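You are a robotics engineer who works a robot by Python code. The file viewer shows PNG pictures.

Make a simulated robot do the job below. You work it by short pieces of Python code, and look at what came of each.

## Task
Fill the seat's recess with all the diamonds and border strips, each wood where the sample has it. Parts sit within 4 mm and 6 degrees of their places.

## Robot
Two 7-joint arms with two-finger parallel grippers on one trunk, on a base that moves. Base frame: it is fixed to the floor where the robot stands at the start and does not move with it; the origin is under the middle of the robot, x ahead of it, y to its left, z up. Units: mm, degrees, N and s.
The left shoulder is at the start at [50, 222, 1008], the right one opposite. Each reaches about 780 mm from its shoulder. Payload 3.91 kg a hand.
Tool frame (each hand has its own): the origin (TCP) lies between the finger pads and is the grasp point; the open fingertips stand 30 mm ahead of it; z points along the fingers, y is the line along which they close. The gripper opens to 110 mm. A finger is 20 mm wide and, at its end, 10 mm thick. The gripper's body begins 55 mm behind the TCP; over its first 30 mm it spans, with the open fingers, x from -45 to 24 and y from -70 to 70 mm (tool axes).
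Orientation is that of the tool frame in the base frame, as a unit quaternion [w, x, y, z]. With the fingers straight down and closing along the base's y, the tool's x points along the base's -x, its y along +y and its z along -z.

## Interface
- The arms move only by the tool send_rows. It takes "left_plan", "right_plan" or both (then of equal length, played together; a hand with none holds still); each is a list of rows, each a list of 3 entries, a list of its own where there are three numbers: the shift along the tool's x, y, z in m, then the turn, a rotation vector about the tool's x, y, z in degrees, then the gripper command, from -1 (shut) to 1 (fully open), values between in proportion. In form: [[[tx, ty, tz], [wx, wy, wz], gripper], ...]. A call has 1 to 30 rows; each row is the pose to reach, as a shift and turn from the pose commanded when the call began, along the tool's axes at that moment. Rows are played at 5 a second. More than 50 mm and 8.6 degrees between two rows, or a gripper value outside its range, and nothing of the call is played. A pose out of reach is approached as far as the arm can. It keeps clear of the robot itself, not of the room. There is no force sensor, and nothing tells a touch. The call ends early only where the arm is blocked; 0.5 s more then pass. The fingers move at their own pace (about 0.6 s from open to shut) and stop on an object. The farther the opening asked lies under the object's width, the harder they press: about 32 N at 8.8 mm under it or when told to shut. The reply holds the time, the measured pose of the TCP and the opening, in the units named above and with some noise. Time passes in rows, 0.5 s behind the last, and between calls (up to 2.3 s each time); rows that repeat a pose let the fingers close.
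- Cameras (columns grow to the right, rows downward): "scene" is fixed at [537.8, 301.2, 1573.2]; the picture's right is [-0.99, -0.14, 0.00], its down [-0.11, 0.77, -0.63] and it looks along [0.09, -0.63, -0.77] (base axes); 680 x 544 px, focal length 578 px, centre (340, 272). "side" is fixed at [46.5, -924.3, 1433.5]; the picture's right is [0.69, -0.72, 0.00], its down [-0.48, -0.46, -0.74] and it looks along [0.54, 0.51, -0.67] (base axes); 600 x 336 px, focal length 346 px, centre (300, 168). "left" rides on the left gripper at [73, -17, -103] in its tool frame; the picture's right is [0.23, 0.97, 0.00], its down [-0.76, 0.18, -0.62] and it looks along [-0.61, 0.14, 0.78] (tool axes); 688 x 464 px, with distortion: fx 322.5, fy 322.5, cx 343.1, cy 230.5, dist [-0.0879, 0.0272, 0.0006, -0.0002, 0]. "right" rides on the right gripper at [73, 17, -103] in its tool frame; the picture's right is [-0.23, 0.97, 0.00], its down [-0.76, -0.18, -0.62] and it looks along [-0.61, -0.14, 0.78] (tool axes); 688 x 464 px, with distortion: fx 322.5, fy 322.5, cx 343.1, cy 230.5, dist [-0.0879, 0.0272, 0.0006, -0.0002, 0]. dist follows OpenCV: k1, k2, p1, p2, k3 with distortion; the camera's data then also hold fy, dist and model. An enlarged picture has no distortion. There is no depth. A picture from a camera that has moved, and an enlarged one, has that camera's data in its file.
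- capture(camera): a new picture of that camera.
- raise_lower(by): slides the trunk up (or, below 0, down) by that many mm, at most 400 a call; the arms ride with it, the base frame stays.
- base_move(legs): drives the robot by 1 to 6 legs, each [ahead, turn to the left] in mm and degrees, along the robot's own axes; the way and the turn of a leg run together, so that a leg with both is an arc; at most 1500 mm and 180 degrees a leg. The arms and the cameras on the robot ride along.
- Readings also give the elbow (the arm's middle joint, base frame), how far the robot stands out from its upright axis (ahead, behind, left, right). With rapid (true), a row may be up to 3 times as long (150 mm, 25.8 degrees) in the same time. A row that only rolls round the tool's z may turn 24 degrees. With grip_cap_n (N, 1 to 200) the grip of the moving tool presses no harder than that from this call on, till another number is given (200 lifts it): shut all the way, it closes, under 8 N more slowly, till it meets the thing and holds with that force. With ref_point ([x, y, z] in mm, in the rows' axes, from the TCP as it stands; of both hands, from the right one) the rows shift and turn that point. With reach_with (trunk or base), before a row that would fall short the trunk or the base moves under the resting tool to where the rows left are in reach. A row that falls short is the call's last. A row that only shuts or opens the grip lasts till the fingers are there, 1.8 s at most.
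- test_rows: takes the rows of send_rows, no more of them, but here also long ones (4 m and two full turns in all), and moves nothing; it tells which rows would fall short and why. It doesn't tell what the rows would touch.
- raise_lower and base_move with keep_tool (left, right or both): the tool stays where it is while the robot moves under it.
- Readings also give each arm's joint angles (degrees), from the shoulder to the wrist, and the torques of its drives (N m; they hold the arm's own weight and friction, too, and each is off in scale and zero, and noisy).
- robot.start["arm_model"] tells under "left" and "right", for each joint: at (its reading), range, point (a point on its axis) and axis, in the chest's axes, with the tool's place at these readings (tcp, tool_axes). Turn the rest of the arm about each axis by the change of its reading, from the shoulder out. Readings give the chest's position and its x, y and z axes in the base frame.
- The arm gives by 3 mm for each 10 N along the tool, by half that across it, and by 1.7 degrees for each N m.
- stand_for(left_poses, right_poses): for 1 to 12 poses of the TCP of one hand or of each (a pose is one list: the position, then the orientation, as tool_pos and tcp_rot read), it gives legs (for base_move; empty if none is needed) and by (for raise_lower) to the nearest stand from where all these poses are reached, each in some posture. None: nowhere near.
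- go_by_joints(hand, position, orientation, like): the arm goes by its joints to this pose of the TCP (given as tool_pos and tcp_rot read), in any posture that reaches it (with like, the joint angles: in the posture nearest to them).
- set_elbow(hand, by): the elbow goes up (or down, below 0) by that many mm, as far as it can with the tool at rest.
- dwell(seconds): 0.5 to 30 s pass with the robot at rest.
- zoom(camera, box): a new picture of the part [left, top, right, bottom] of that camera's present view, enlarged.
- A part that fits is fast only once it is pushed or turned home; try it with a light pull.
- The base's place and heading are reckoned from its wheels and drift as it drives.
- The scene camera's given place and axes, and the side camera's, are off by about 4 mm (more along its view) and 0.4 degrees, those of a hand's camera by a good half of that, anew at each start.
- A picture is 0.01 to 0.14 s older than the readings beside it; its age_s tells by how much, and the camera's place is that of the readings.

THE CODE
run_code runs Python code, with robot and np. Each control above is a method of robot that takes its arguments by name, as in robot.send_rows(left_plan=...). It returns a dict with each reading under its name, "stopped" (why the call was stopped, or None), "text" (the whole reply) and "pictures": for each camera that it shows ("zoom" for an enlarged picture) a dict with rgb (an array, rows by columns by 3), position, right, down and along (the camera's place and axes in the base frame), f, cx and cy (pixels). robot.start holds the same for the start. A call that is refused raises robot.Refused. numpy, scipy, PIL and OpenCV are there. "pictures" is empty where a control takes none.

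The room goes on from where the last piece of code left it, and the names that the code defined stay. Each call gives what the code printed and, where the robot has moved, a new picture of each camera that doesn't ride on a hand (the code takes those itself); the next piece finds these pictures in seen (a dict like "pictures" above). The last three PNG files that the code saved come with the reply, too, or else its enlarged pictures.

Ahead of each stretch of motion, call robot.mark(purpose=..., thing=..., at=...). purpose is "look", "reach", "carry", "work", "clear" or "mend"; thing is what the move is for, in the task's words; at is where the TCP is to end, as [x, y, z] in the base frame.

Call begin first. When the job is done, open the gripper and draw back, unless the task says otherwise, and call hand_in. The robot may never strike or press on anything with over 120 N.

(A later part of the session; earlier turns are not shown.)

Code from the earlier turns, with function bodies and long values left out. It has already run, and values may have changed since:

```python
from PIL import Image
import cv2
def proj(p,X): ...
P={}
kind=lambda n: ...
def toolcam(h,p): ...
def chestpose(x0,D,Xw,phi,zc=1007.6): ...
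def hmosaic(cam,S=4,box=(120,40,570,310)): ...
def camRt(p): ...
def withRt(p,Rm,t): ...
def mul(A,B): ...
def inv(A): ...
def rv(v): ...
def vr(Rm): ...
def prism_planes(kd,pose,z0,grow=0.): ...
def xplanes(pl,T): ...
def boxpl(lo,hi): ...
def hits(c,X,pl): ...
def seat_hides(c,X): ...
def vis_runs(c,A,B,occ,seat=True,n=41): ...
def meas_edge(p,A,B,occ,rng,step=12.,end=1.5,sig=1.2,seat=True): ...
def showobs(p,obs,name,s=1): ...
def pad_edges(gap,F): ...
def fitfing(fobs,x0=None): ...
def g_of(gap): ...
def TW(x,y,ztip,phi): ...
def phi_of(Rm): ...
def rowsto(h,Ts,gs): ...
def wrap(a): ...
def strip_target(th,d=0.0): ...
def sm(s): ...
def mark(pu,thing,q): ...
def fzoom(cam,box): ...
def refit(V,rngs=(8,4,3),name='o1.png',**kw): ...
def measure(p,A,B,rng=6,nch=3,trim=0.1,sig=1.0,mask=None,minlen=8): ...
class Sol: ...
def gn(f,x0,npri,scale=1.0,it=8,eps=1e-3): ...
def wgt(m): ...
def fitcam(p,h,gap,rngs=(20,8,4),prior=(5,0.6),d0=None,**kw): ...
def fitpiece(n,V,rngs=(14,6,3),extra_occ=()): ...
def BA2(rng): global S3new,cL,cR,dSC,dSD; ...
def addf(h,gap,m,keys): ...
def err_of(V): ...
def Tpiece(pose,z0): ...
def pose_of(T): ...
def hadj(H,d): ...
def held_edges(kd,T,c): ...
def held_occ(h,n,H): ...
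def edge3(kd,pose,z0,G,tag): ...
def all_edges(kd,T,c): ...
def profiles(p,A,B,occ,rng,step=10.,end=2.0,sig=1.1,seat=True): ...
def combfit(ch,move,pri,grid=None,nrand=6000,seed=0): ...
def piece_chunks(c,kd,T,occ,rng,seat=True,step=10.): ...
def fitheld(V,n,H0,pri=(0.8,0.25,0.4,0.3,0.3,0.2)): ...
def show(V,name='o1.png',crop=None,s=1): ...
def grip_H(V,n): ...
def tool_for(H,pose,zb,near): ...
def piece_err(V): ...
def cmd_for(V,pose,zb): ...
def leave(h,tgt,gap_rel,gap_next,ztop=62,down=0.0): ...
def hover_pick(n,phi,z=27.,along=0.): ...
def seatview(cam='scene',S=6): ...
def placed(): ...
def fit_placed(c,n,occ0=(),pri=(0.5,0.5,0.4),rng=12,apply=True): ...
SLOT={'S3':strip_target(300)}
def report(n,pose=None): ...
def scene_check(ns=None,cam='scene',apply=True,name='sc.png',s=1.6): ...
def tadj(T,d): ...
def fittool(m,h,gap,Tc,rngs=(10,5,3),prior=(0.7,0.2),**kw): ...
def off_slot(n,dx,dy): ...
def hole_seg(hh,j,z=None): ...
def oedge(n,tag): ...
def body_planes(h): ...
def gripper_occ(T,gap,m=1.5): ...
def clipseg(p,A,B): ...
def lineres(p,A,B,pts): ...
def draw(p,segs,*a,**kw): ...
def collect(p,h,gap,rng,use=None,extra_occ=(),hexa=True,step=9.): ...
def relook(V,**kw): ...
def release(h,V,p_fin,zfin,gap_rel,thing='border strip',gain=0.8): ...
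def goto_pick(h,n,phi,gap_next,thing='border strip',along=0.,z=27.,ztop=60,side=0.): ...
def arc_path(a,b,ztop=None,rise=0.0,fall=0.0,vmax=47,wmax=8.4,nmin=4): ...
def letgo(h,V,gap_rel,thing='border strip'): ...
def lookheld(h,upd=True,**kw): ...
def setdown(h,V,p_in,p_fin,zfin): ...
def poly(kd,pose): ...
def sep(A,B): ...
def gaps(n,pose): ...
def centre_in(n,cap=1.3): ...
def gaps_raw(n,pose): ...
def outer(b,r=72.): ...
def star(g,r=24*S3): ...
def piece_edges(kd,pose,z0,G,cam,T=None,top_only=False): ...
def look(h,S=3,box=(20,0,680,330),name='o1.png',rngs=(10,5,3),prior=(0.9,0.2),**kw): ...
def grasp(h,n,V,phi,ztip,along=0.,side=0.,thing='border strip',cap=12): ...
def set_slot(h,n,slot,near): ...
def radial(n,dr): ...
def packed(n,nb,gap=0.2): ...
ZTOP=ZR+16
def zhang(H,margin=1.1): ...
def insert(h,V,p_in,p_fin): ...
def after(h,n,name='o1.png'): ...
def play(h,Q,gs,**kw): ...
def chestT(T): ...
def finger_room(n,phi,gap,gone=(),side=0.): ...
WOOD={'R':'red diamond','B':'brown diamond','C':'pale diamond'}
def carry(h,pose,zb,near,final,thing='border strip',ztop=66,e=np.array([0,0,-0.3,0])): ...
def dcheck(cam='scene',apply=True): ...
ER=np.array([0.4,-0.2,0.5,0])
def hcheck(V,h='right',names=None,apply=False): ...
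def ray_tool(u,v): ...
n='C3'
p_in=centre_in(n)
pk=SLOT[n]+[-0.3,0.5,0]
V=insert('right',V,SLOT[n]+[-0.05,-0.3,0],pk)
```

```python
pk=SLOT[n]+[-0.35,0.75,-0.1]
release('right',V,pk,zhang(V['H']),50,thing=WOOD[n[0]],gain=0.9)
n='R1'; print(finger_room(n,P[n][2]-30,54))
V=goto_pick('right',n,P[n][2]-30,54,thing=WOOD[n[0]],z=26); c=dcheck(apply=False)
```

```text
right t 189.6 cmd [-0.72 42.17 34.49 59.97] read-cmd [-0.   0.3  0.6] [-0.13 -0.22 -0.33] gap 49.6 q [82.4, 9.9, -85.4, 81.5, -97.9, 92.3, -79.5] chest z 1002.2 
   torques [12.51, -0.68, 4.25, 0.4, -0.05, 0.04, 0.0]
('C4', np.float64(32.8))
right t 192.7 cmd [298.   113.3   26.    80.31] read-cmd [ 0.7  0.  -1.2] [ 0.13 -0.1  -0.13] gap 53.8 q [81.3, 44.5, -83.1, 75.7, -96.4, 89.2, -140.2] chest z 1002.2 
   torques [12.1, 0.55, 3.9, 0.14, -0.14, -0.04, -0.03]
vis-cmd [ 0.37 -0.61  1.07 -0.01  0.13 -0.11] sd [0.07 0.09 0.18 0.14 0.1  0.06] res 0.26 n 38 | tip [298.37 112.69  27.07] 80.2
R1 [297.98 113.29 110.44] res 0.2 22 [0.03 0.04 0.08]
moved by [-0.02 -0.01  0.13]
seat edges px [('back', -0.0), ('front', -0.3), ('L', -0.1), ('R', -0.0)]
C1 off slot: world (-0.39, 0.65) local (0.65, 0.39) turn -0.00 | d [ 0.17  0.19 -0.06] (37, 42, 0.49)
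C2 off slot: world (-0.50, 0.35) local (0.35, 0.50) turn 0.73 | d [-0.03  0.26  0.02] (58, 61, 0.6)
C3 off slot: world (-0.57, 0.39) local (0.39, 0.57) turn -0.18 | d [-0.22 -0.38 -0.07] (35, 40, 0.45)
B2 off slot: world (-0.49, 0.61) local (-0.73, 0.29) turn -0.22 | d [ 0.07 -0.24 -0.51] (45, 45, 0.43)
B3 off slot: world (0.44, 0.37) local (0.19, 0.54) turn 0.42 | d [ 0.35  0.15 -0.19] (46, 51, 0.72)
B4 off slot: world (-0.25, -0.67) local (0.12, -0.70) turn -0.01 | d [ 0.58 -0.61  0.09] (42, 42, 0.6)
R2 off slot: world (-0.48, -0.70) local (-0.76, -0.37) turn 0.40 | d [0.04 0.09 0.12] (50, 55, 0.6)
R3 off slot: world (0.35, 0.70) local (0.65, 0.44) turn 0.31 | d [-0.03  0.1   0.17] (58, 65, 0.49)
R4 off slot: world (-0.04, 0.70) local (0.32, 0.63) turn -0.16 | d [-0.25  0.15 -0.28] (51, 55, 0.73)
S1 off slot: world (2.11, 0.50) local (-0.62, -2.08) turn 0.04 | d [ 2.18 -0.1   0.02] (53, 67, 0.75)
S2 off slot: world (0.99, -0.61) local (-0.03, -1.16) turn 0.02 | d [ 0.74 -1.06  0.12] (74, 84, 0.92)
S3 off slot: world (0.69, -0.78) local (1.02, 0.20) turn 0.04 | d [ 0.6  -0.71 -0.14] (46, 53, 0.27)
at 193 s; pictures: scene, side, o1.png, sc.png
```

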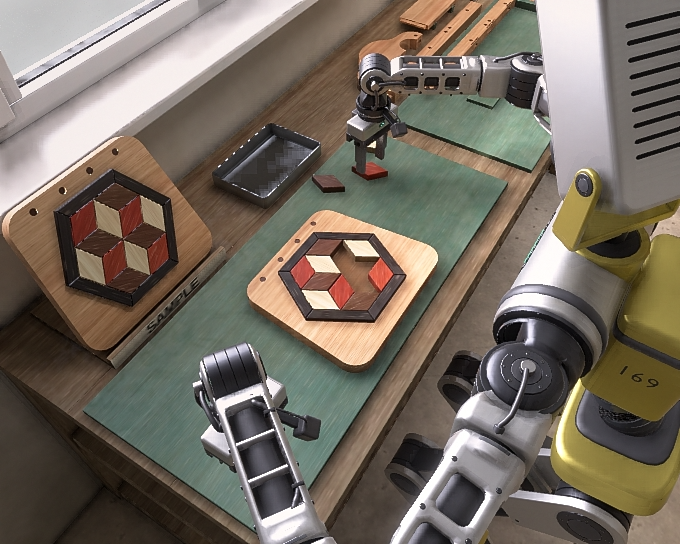

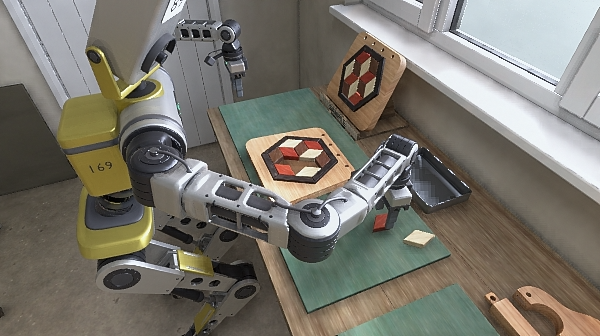

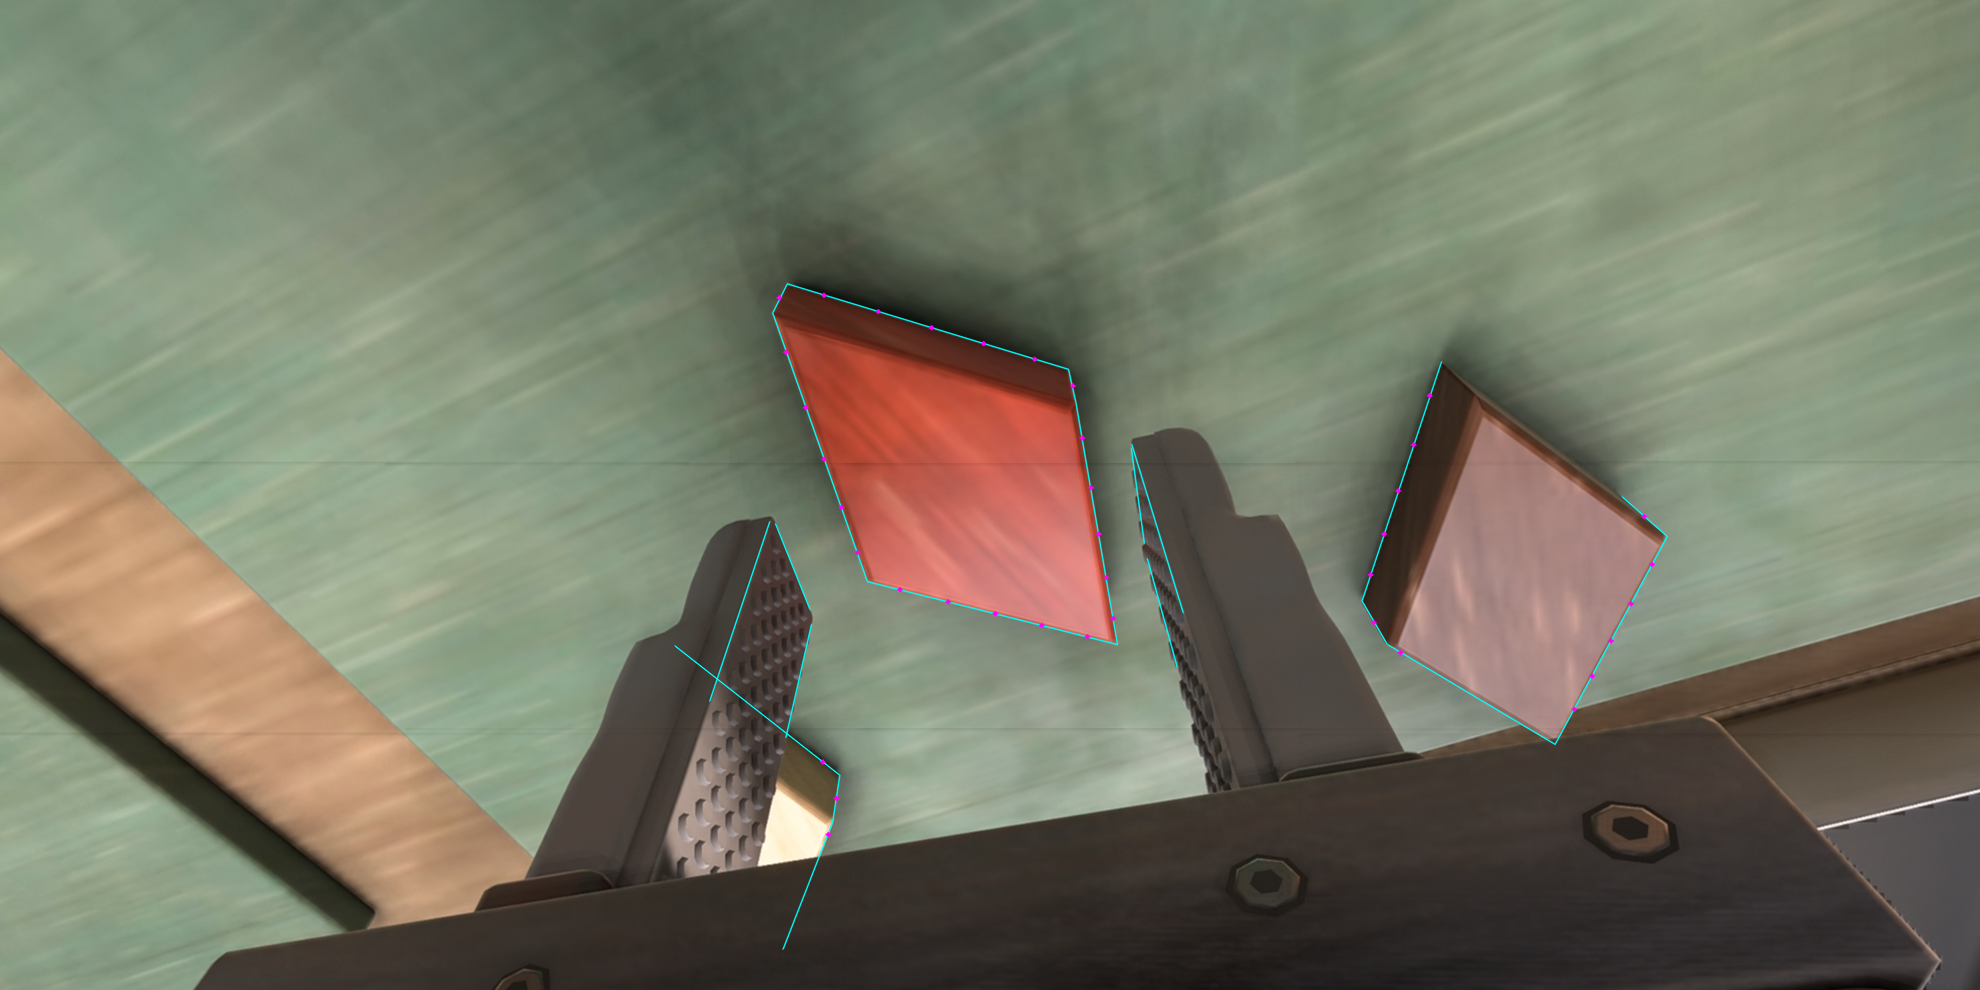

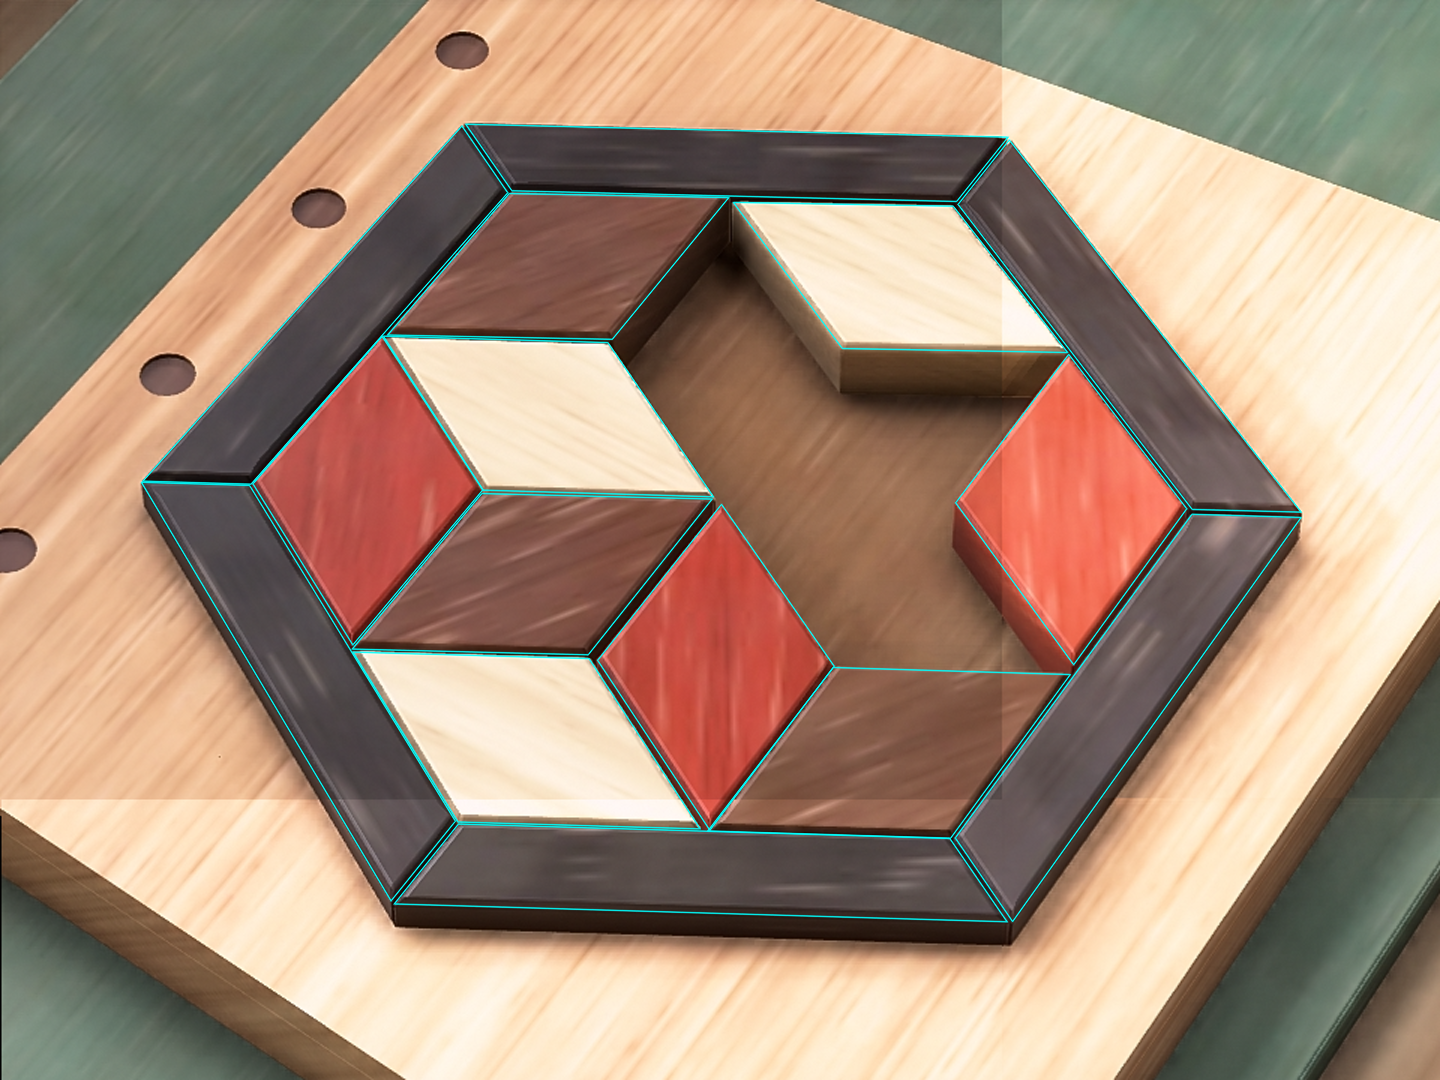

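```python
P['C3']=P['C3']+[-0.15,-0.3,0]; P['B2']=P['B2']+[0.05,-0.15,-0.3]; P['B3']=P['B3']+[0.2,0.1,-0.1]
V=grasp('right',n,V,P[n][2]-30,10.0,thing=WOOD[n[0]]); set_slot('right',n,star(30),0)
p_in=centre_in(n)
V=carry('right',p_in,37.8,0,(SLOT[n],25),thing=WOOD[n[0]],e=np.array([0.6,-0.7,0.5,0])); print(gaps(n,pose_of(mul(V['T'],V['H'])))); hcheck(V); pk=packed(n,['B3','C2'],0.2)
```

```text
right t 195.1 cmd [297.61 113.9    8.93  80.55] read-cmd [-0.4 -0.1  0.7] [ 0.16 -0.33  0.11] gap 40.7 q [79.7, 44.0, -83.6, 74.9, -97.2, 87.3, -141.0] chest z 1002.2 
   torques [12.74, 1.25, 4.16, 0.29, -0.07, 0.02, -0.02]
vis-cmd [-0.25 -0.41  0.72  0.06  0.07  0.08] sd [0.22 0.42 0.51 0.19 0.18 0.16] res 0.13 n 8 | tip [297.36 113.49   9.65] 80.62
held d [ 0.12  0.11  0.15 -0.05  0.16  0.14] sd [0.06 0.04 0.13 0.17 0.14 0.09] (57, 61, 0.35) | in W [297.2  113.37 110.48] z -0.5 tilt [0.15 0.08]
H [ 0.15  0.12 40.15]
slot [36.   20.78 30.  ] hand 0.1
entry R1 off slot: world (-0.70, 0.33) local (-0.44, 0.63) turn 0.00 {'C2': 0.58, 'C3': 0.58, 'B2': 1.07, 'B3': 0.59, 'R2': 1.64, 'S3': 1.81}
16 rows; every row is in reach
right t 199.3 cmd [34.86 21.69 47.45  0.14] read-cmd [1.1 1.1 0.3] [ 0.07 -0.32 -0.17] gap 40.7 q [81.3, 17.7, -82.1, 92.1, -98.1, 95.7, -17.5] chest z 1002.2 
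   torques [12.2, -0.14, 4.38, 0.51, -0.1, -0.01, 0.01]
vis-cmd [ 0.62  0.84  1.    0.02 -0.13 -0.09] sd [0.07 0.08 0.05 0.04 0.04 0.03] res 0.55 n 72 | tip [35.48 22.53 48.45] 0.05
held d [ 0.22  0.07  0.02  0.21 -0.81 -0.13] sd [0.04 0.04 0.05 0.17 0.15 0.09] (52, 58, 0.73) | in W [35.31 22.69 30.05] z 38.28 tilt [-0.78  0.14]
R1 off slot: world (-0.69, 1.90) local (0.36, 1.99) turn 0.05 z 38.28
{'C2': 1.38, 'C3': -0.21, 'B2': 1.5, 'B3': -0.98, 'R2': 3.19, 'S3': 1.01}
C1 hidden
C2 hidden
C3 off slot: world (-0.88, 0.37) local (0.37, 0.88) turn -0.11 | d [-0.38 -0.1  -0.  ] sd [0.03 0.04 0.08] (53, 55, 0.83)
B2 off slot: world (0.41, 1.36) local (-0.32, 1.38) turn -0.22 | d [ 0.92  0.66 -0.21] sd [0.05 0.07 0.14] (21, 24, 0.29)
B3 off slot: world (-1.59, 0.28) local (-1.51, -0.55) turn 0.07 | d [-1.87 -0.04 -0.45] sd [0.05 0.05 0.14] (30, 32, 0.8)
B4 off slot: world (-0.13, -1.01) local (0.39, -0.94) turn -0.06 | d [ 0.7  -0.95  0.03] sd [0.05 0.05 0.12] (27, 33, 0.37)
R2 off slot: world (-0.56, -0.43) local (-0.70, -0.09) turn 0.00 | d [-0.04  0.36 -0.28] sd [0.05 0.05 0.14] (22, 27, 0.29)
R3 off slot: world (0.19, 0.55) local (0.44, 0.38) turn -0.07 | d [-0.18 -0.06 -0.21] sd [0.05 0.04 0.13] (35, 42, 0.55)
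R4 off slot: world (1.42, 0.91) local (1.69, 0.08) turn -0.29 | d [ 1.21  0.36 -0.4 ] sd [0.05 0.07 0.13] (19, 19, 0.85)
packed R1 off slot: world (-0.04, 0.72) local (0.32, 0.64) turn 0.00 {'C2': 0.2, 'C3': 0.95, 'B2': 1.47, 'B3': 0.2, 'R2': 2.03, 'S3': 1.05}
at 199 s; pictures: scene, side, o2.png, o1.png
```

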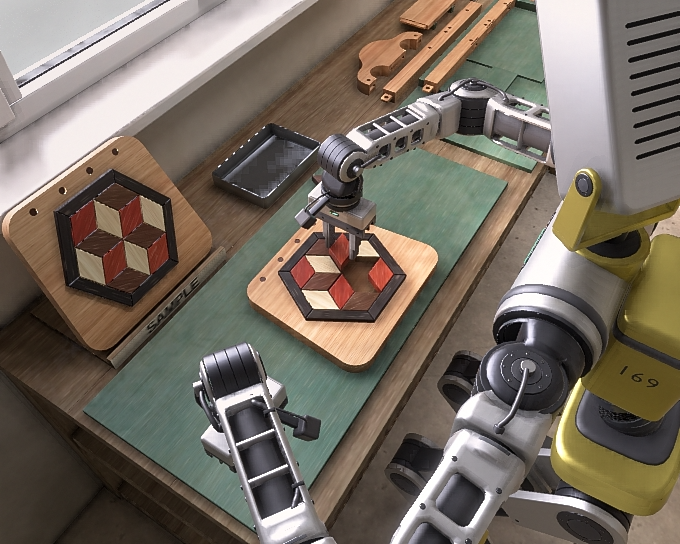

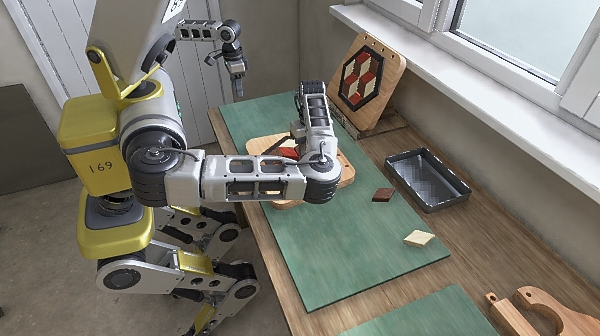

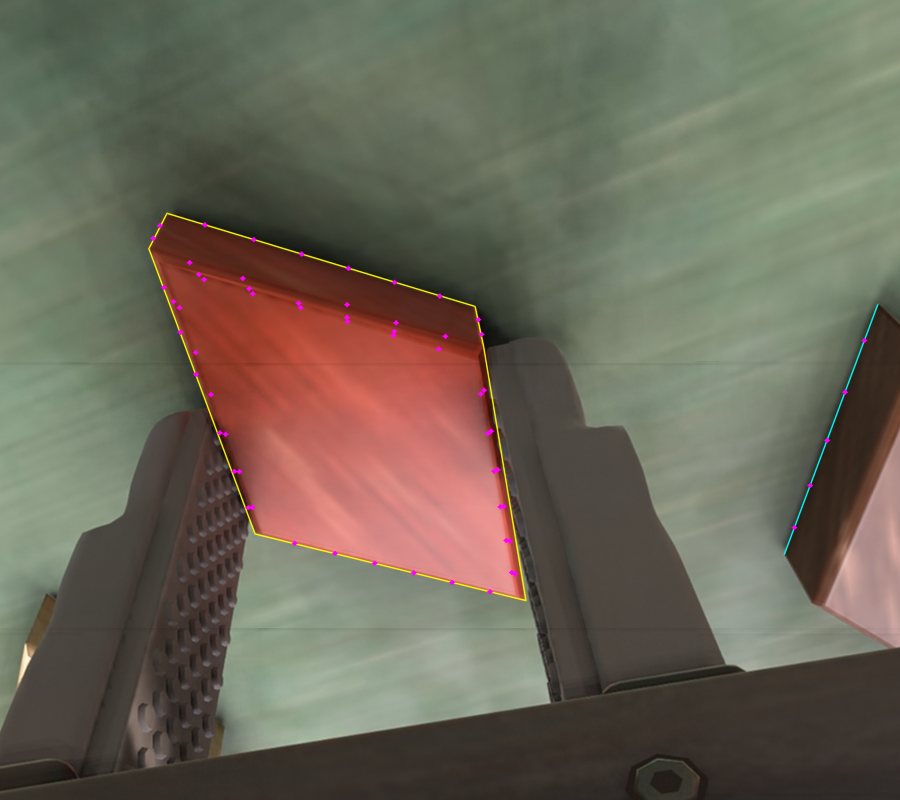

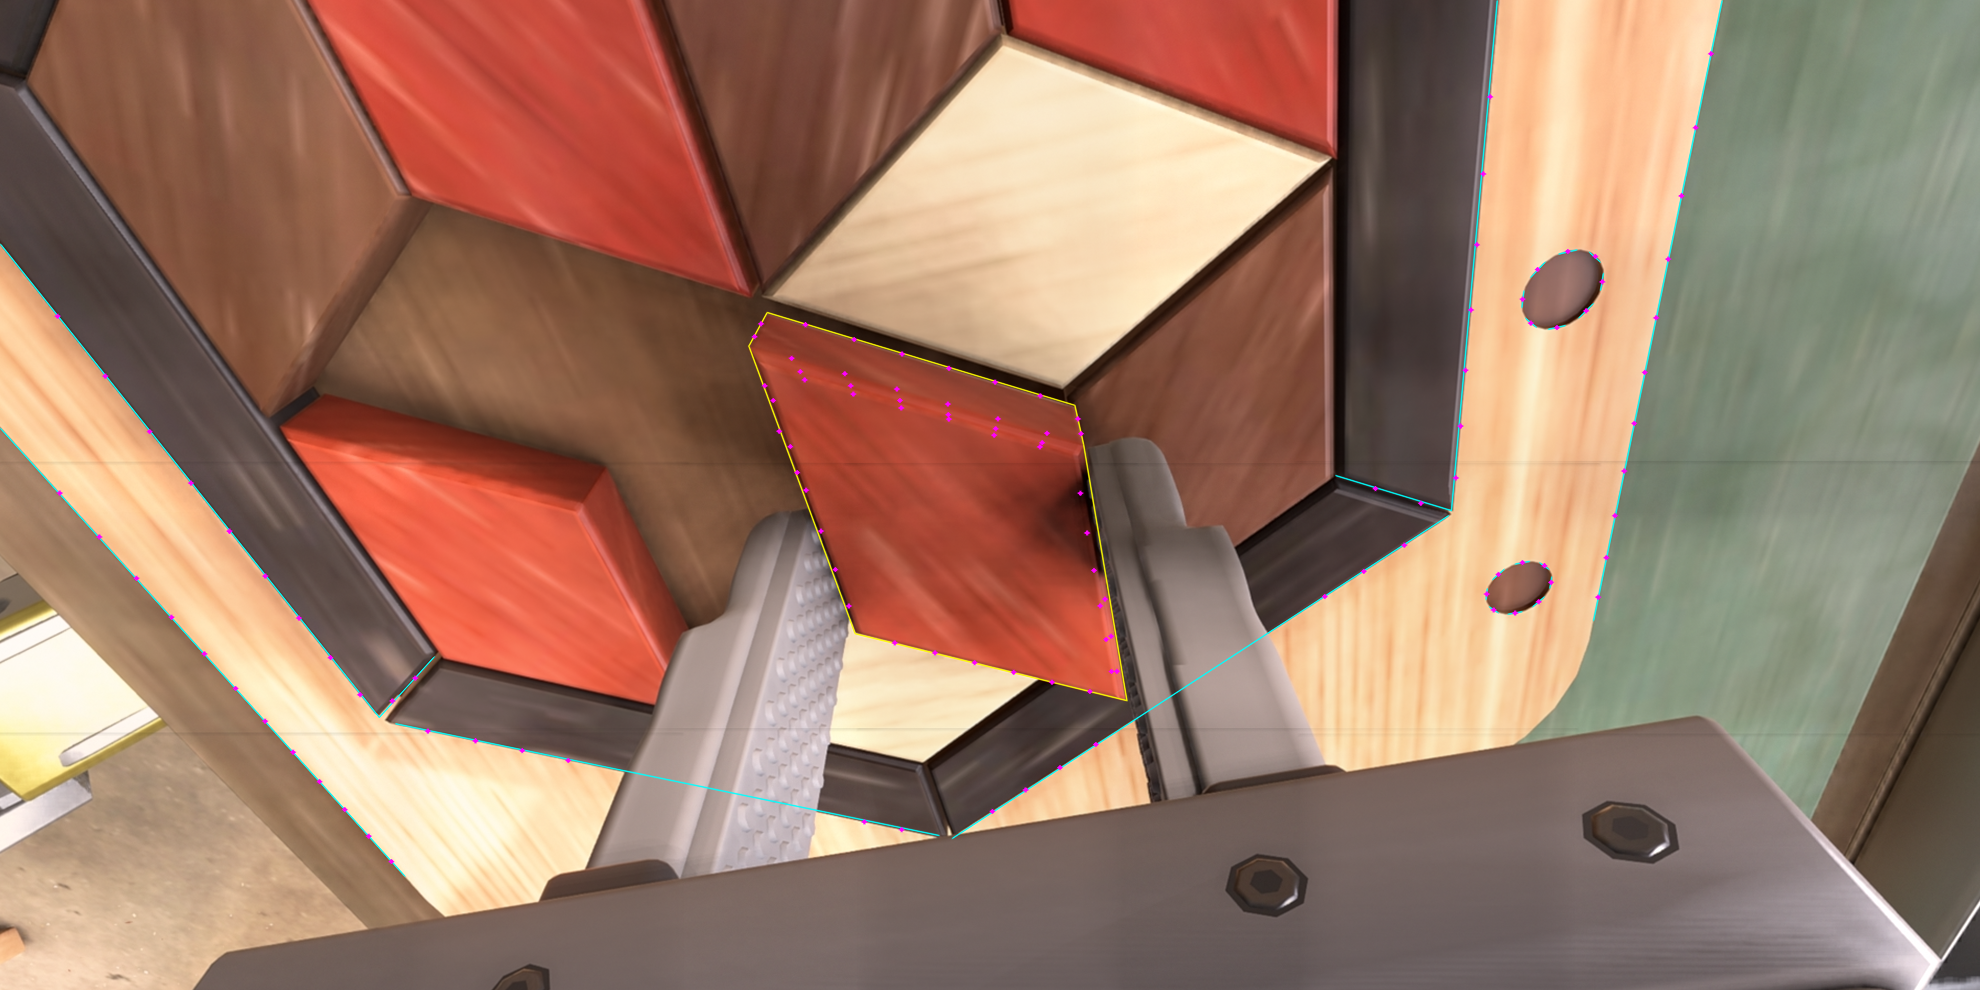

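```python
pk=SLOT[n]+[0.5,0.6,0]; print(gaps(n,pk))
mark('carry',WOOD[n[0]],cmd_for(V,pk,zhang(V['H'])))
V=insert('right',V,SLOT[n]+[-0.7,0.2,0],pk+[0,0.2,0])
```

```text
{'C2': -0.32, 'C3': 1.48, 'B2': 1.97, 'B3': 0.32, 'R2': 1.91, 'S3': 0.64}
right t 200.8 cmd [36.07 20.59 34.    0.1 ] read-cmd [-1.1  0.5  0.2] [ 0.25 -0.03 -0.12] gap 40.7 q [80.0, 18.2, -83.1, 92.9, -99.5, 94.2, -17.2] chest z 1002.2 
   torques [12.02, -0.55, 4.17, 0.39, -0.18, -0.07, -0.01]
vis-cmd [ 0.02 -0.18  0.97  0.33  0.05 -0.05] sd [0.06 0.07 0.04 0.04 0.04 0.03] res 0.55 n 65 | tip [36.08 20.41 34.96] 0.05
held d [ 0.11 -0.1  -0.   -0.02  0.22  0.07] sd [0.04 0.04 0.05 0.18 0.16 0.1 ] (44, 49, 0.24) | in W [35.73 20.53 29.97] z 24.79 tilt [-0.38 -0.2 ]
R1 off slot: world (-0.11, -0.16) local (-0.18, -0.08) turn 0.04 z 24.79
{'C2': -0.15, 'C3': 1.32, 'B2': 1.85, 'B3': 1.09, 'R2': 1.13, 'S3': 1.56} tips above parts 1.06
at 201 s; pictures: scene, side, o1.png
```

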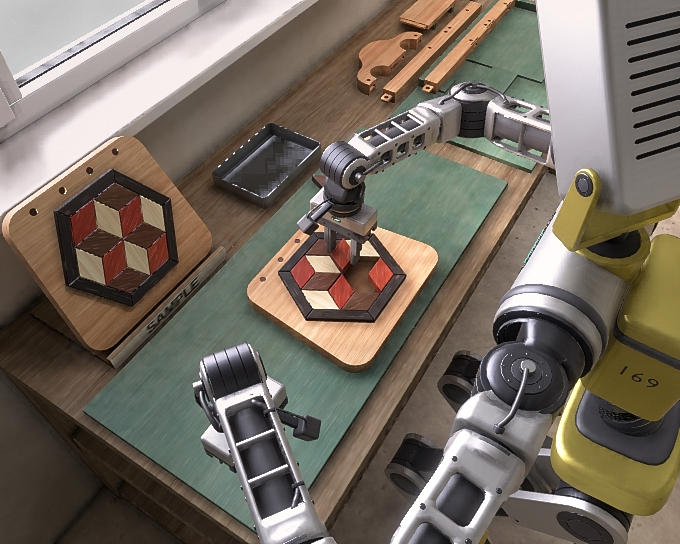

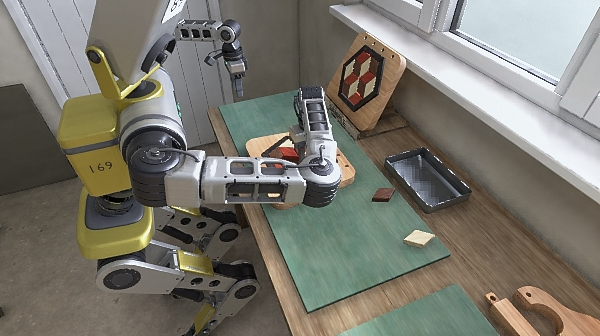

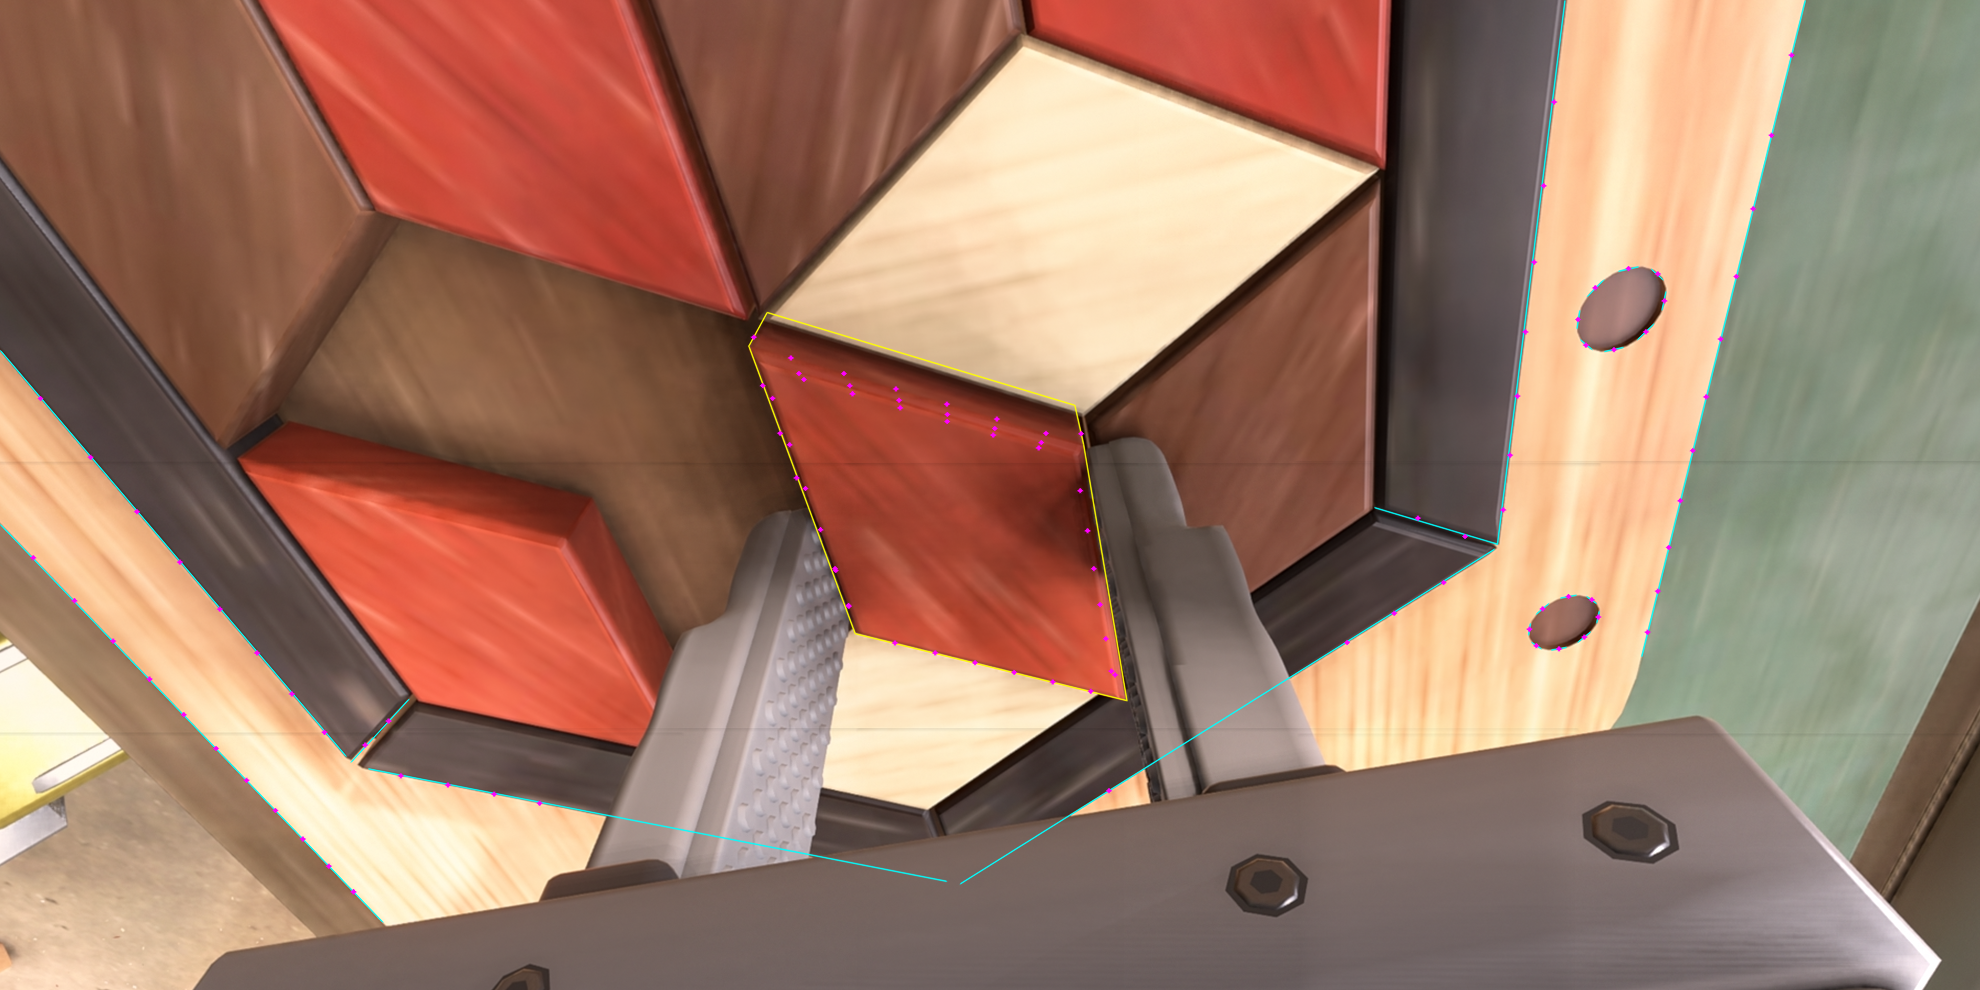

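```python
pk=SLOT[n]+[0.55,0.65,0]
release('right',V,pk,zhang(V['H']),50,thing=WOOD[n[0]],gain=0.9)
n='B1'; print(finger_room(n,P[n][2]-30,54))
V=goto_pick('right',n,P[n][2]-30,54,thing=WOOD[n[0]],z=26); c=dcheck(apply=False)
```

```text
right t 201.6 cmd [36.65 21.37 34.03  0.06] read-cmd [-0.6 -0.3 -0.6] [ 0.23 -0.28  0.01] gap 49.5 q [80.0, 18.4, -83.1, 92.8, -99.5, 94.2, -17.5] chest z 1002.2 
   torques [12.36, 0.3, 4.15, 0.52, -0.08, 0.04, 0.0]
('seat', np.float64(54.9))
right t 204.9 cmd [214.56 168.61  26.    65.6 ] read-cmd [-1.4 -0.8  0. ] [-0.12 -0.11 -0.11] gap 54.1 q [83.0, 24.8, -83.6, 55.1, -97.2, 89.4, -126.5] chest z 1002.2 
   torques [14.25, -0.13, 3.47, 0.13, -0.13, -0.03, -0.02]
vis-cmd [ 0.65 -1.44  0.87 -0.    0.13  0.01] sd [0.07 0.12 0.22 0.17 0.08 0.05] res 0.27 n 33 | tip [215.2  167.17  26.87] 65.61
B1 [214.55 168.63  95.62] res 0.53 22 [0.03 0.05 0.08]
moved by [-0.01  0.02  0.02]
seat edges px [('back', -0.0), ('front', -0.3), ('L', -0.1), ('R', -0.1)]
C1 off slot: world (-0.40, 0.65) local (0.65, 0.40) turn -0.00 | d [ 0.17  0.19 -0.06] (37, 42, 0.5)
C2 off slot: world (0.15, -0.38) local (-0.38, -0.15) turn -0.10 | d [ 0.61 -0.47 -0.82] (50, 50, 0.55)
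C3 off slot: world (-0.58, 0.39) local (0.39, 0.58) turn -0.19 | d [-0.08 -0.08 -0.09] (35, 40, 0.47)
B2 off slot: world (-0.47, 0.60) local (-0.70, 0.28) turn -0.29 | d [ 0.04 -0.11 -0.28] (44, 45, 0.45)
B3 off slot: world (0.44, 0.52) local (0.12, 0.67) turn -0.31 | d [ 0.15  0.2  -0.83] (41, 45, 0.36)
B4 off slot: world (-0.25, -0.67) local (0.12, -0.71) turn -0.01 | d [ 0.58 -0.62  0.08] (42, 42, 0.61)
R1 off slot: world (0.53, -0.76) local (0.08, -0.93) turn -0.21 | d [ 0.05 -1.33 -0.22] (63, 64, 0.7)
R2 off slot: world (-0.45, -0.72) local (-0.75, -0.40) turn 0.30 | d [0.07 0.07 0.02] (50, 55, 0.63)
R3 off slot: world (0.32, 0.66) local (0.61, 0.41) turn 0.34 | d [-0.05  0.06  0.2 ] (60, 65, 0.53)
R4 off slot: world (-0.09, 0.70) local (0.27, 0.65) turn -0.15 | d [-0.3   0.15 -0.27] (51, 55, 0.89)
S1 off slot: world (2.11, 0.50) local (-0.63, -2.08) turn 0.03 | d [ 2.18 -0.1   0.01] (53, 67, 0.78)
S2 off slot: world (0.99, -0.61) local (-0.03, -1.17) turn 0.02 | d [ 0.74 -1.06  0.11] (75, 84, 0.98)
at 205 s; pictures: scene, side, o1.png, sc.png
```

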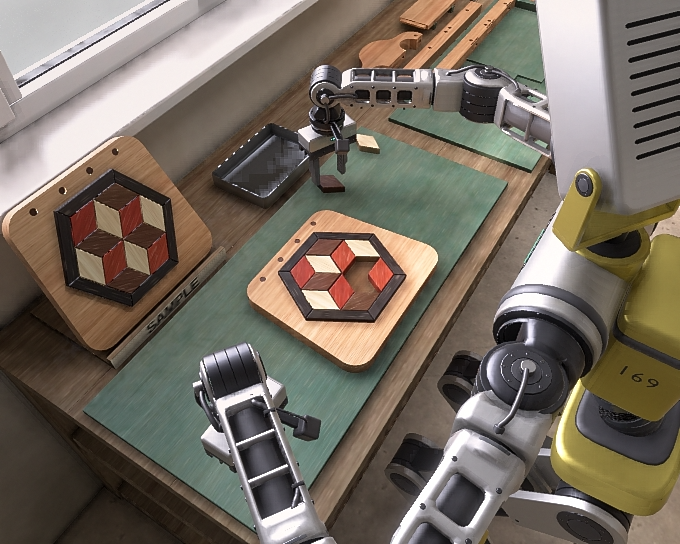

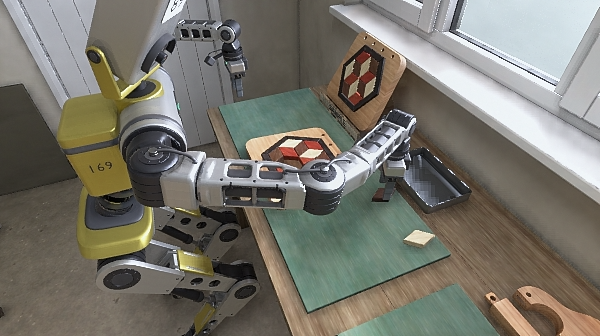

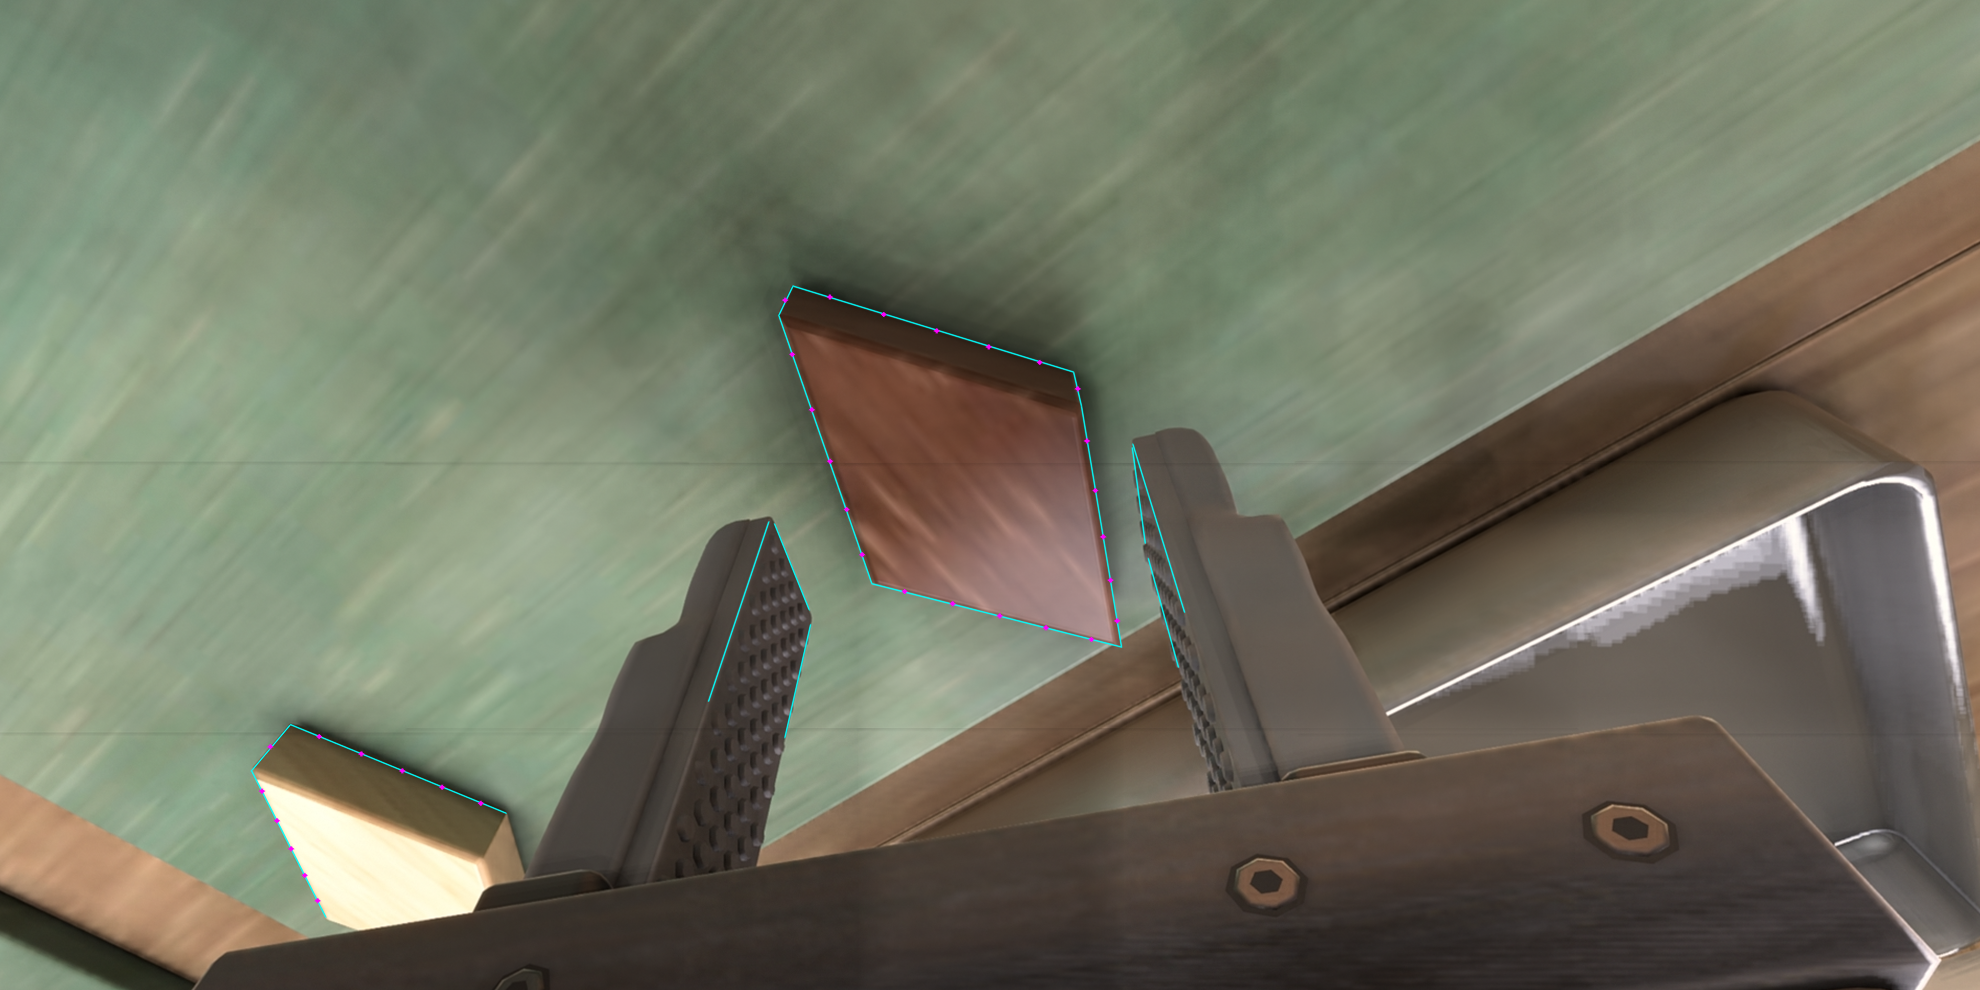

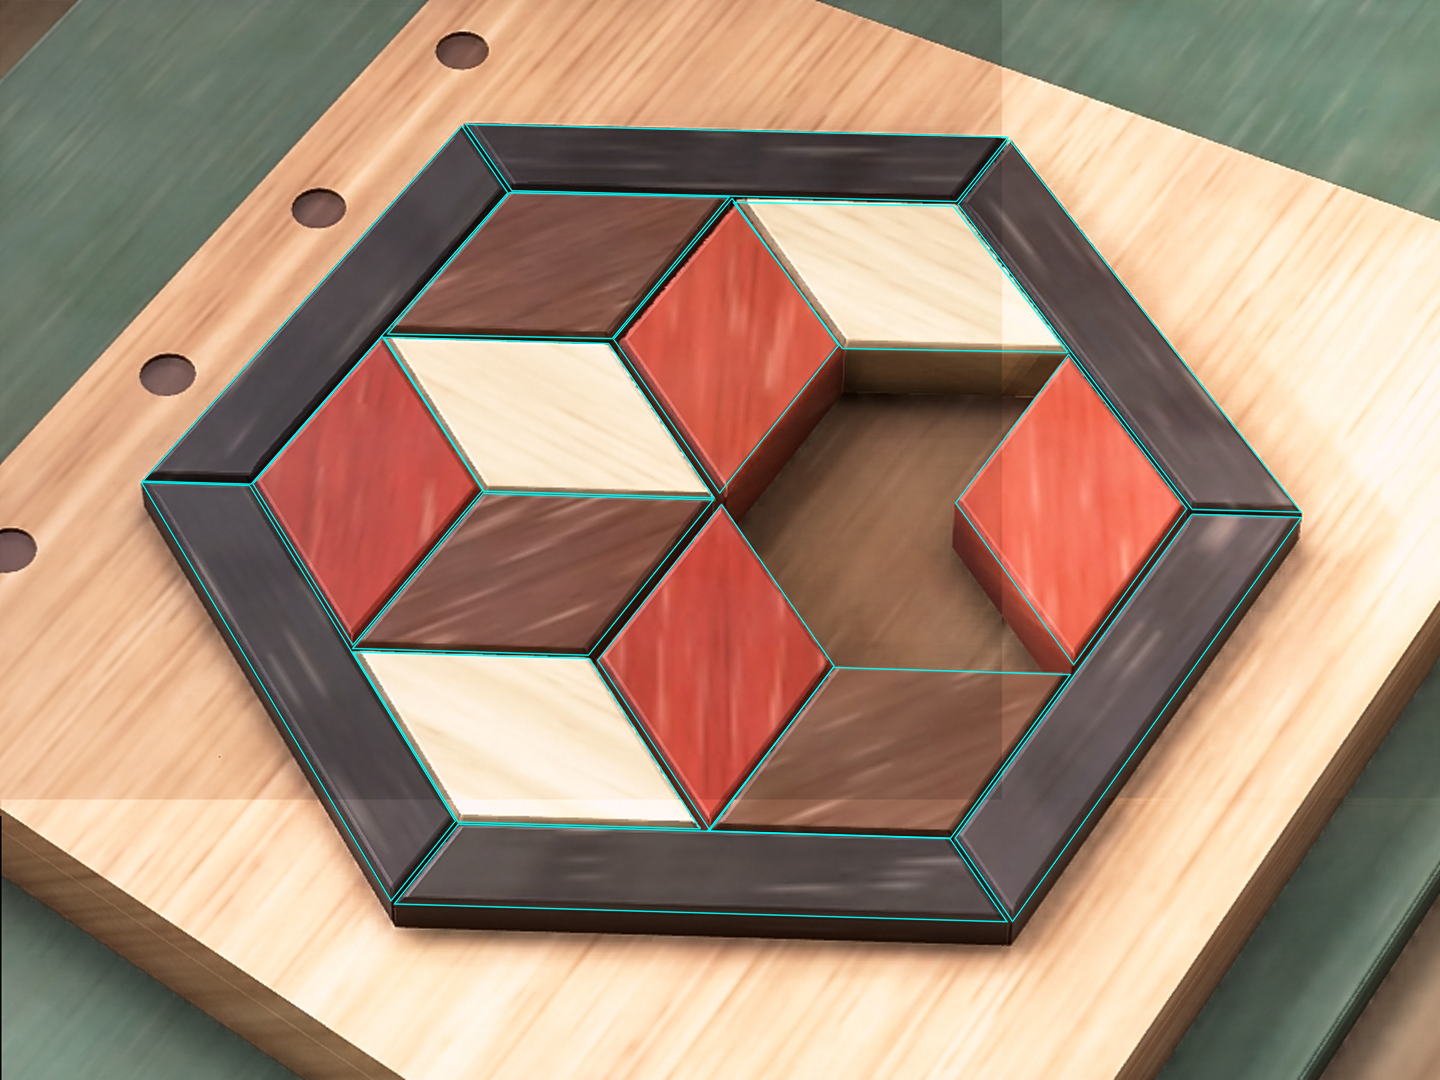

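```python
im=Image.fromarray(c['rgb'].astype(np.uint8)); print(im.size)
def rectify(c,x0,x1,y0,y1,z,s=12):
    X,Y=np.meshgrid(np.arange(x0,x1,1/s),np.arange(y1,y0,-1/s)); uv=proj(c,np.c_[X.ravel(),Y.ravel(),np.full(X.size,z)]).reshape(X.shape+(2,)).astype(np.float32)
    return cv2.remap(c['rgb'].astype(np.float32),uv[...,0],uv[...,1],cv2.INTER_CUBIC)
def rectshow(c,x0,x1,y0,y1,z,name,s=12,lines=True,gam=0.7):
    a=rectify(c,x0,x1,y0,y1,z,s); a=np.ascontiguousarray((255*(np.clip(a,0,255)/255)**gam).astype(np.uint8))
    if lines:
        for m in placed():
            p_=poly(kind(m),P[m]); q_=np.c_[(p_[:,0]-x0)*s,(y1-p_[:,1])*s]
            cv2.polylines(a,[np.round(q_*16).astype(np.int32)],True,(0,255,255),1,cv2.LINE_AA,4)
    Image.fromarray(a).save(name)
rectshow(c,-35,85,-90,50,ZTOP-1.5,'r1.png',s=10); rectshow(c,-35,85,-90,50,ZTOP-1.5,'r2.png',s=10,lines=False)
```

```text
(960, 720)
at 205 s; pictures: r1.png, r2.png
```

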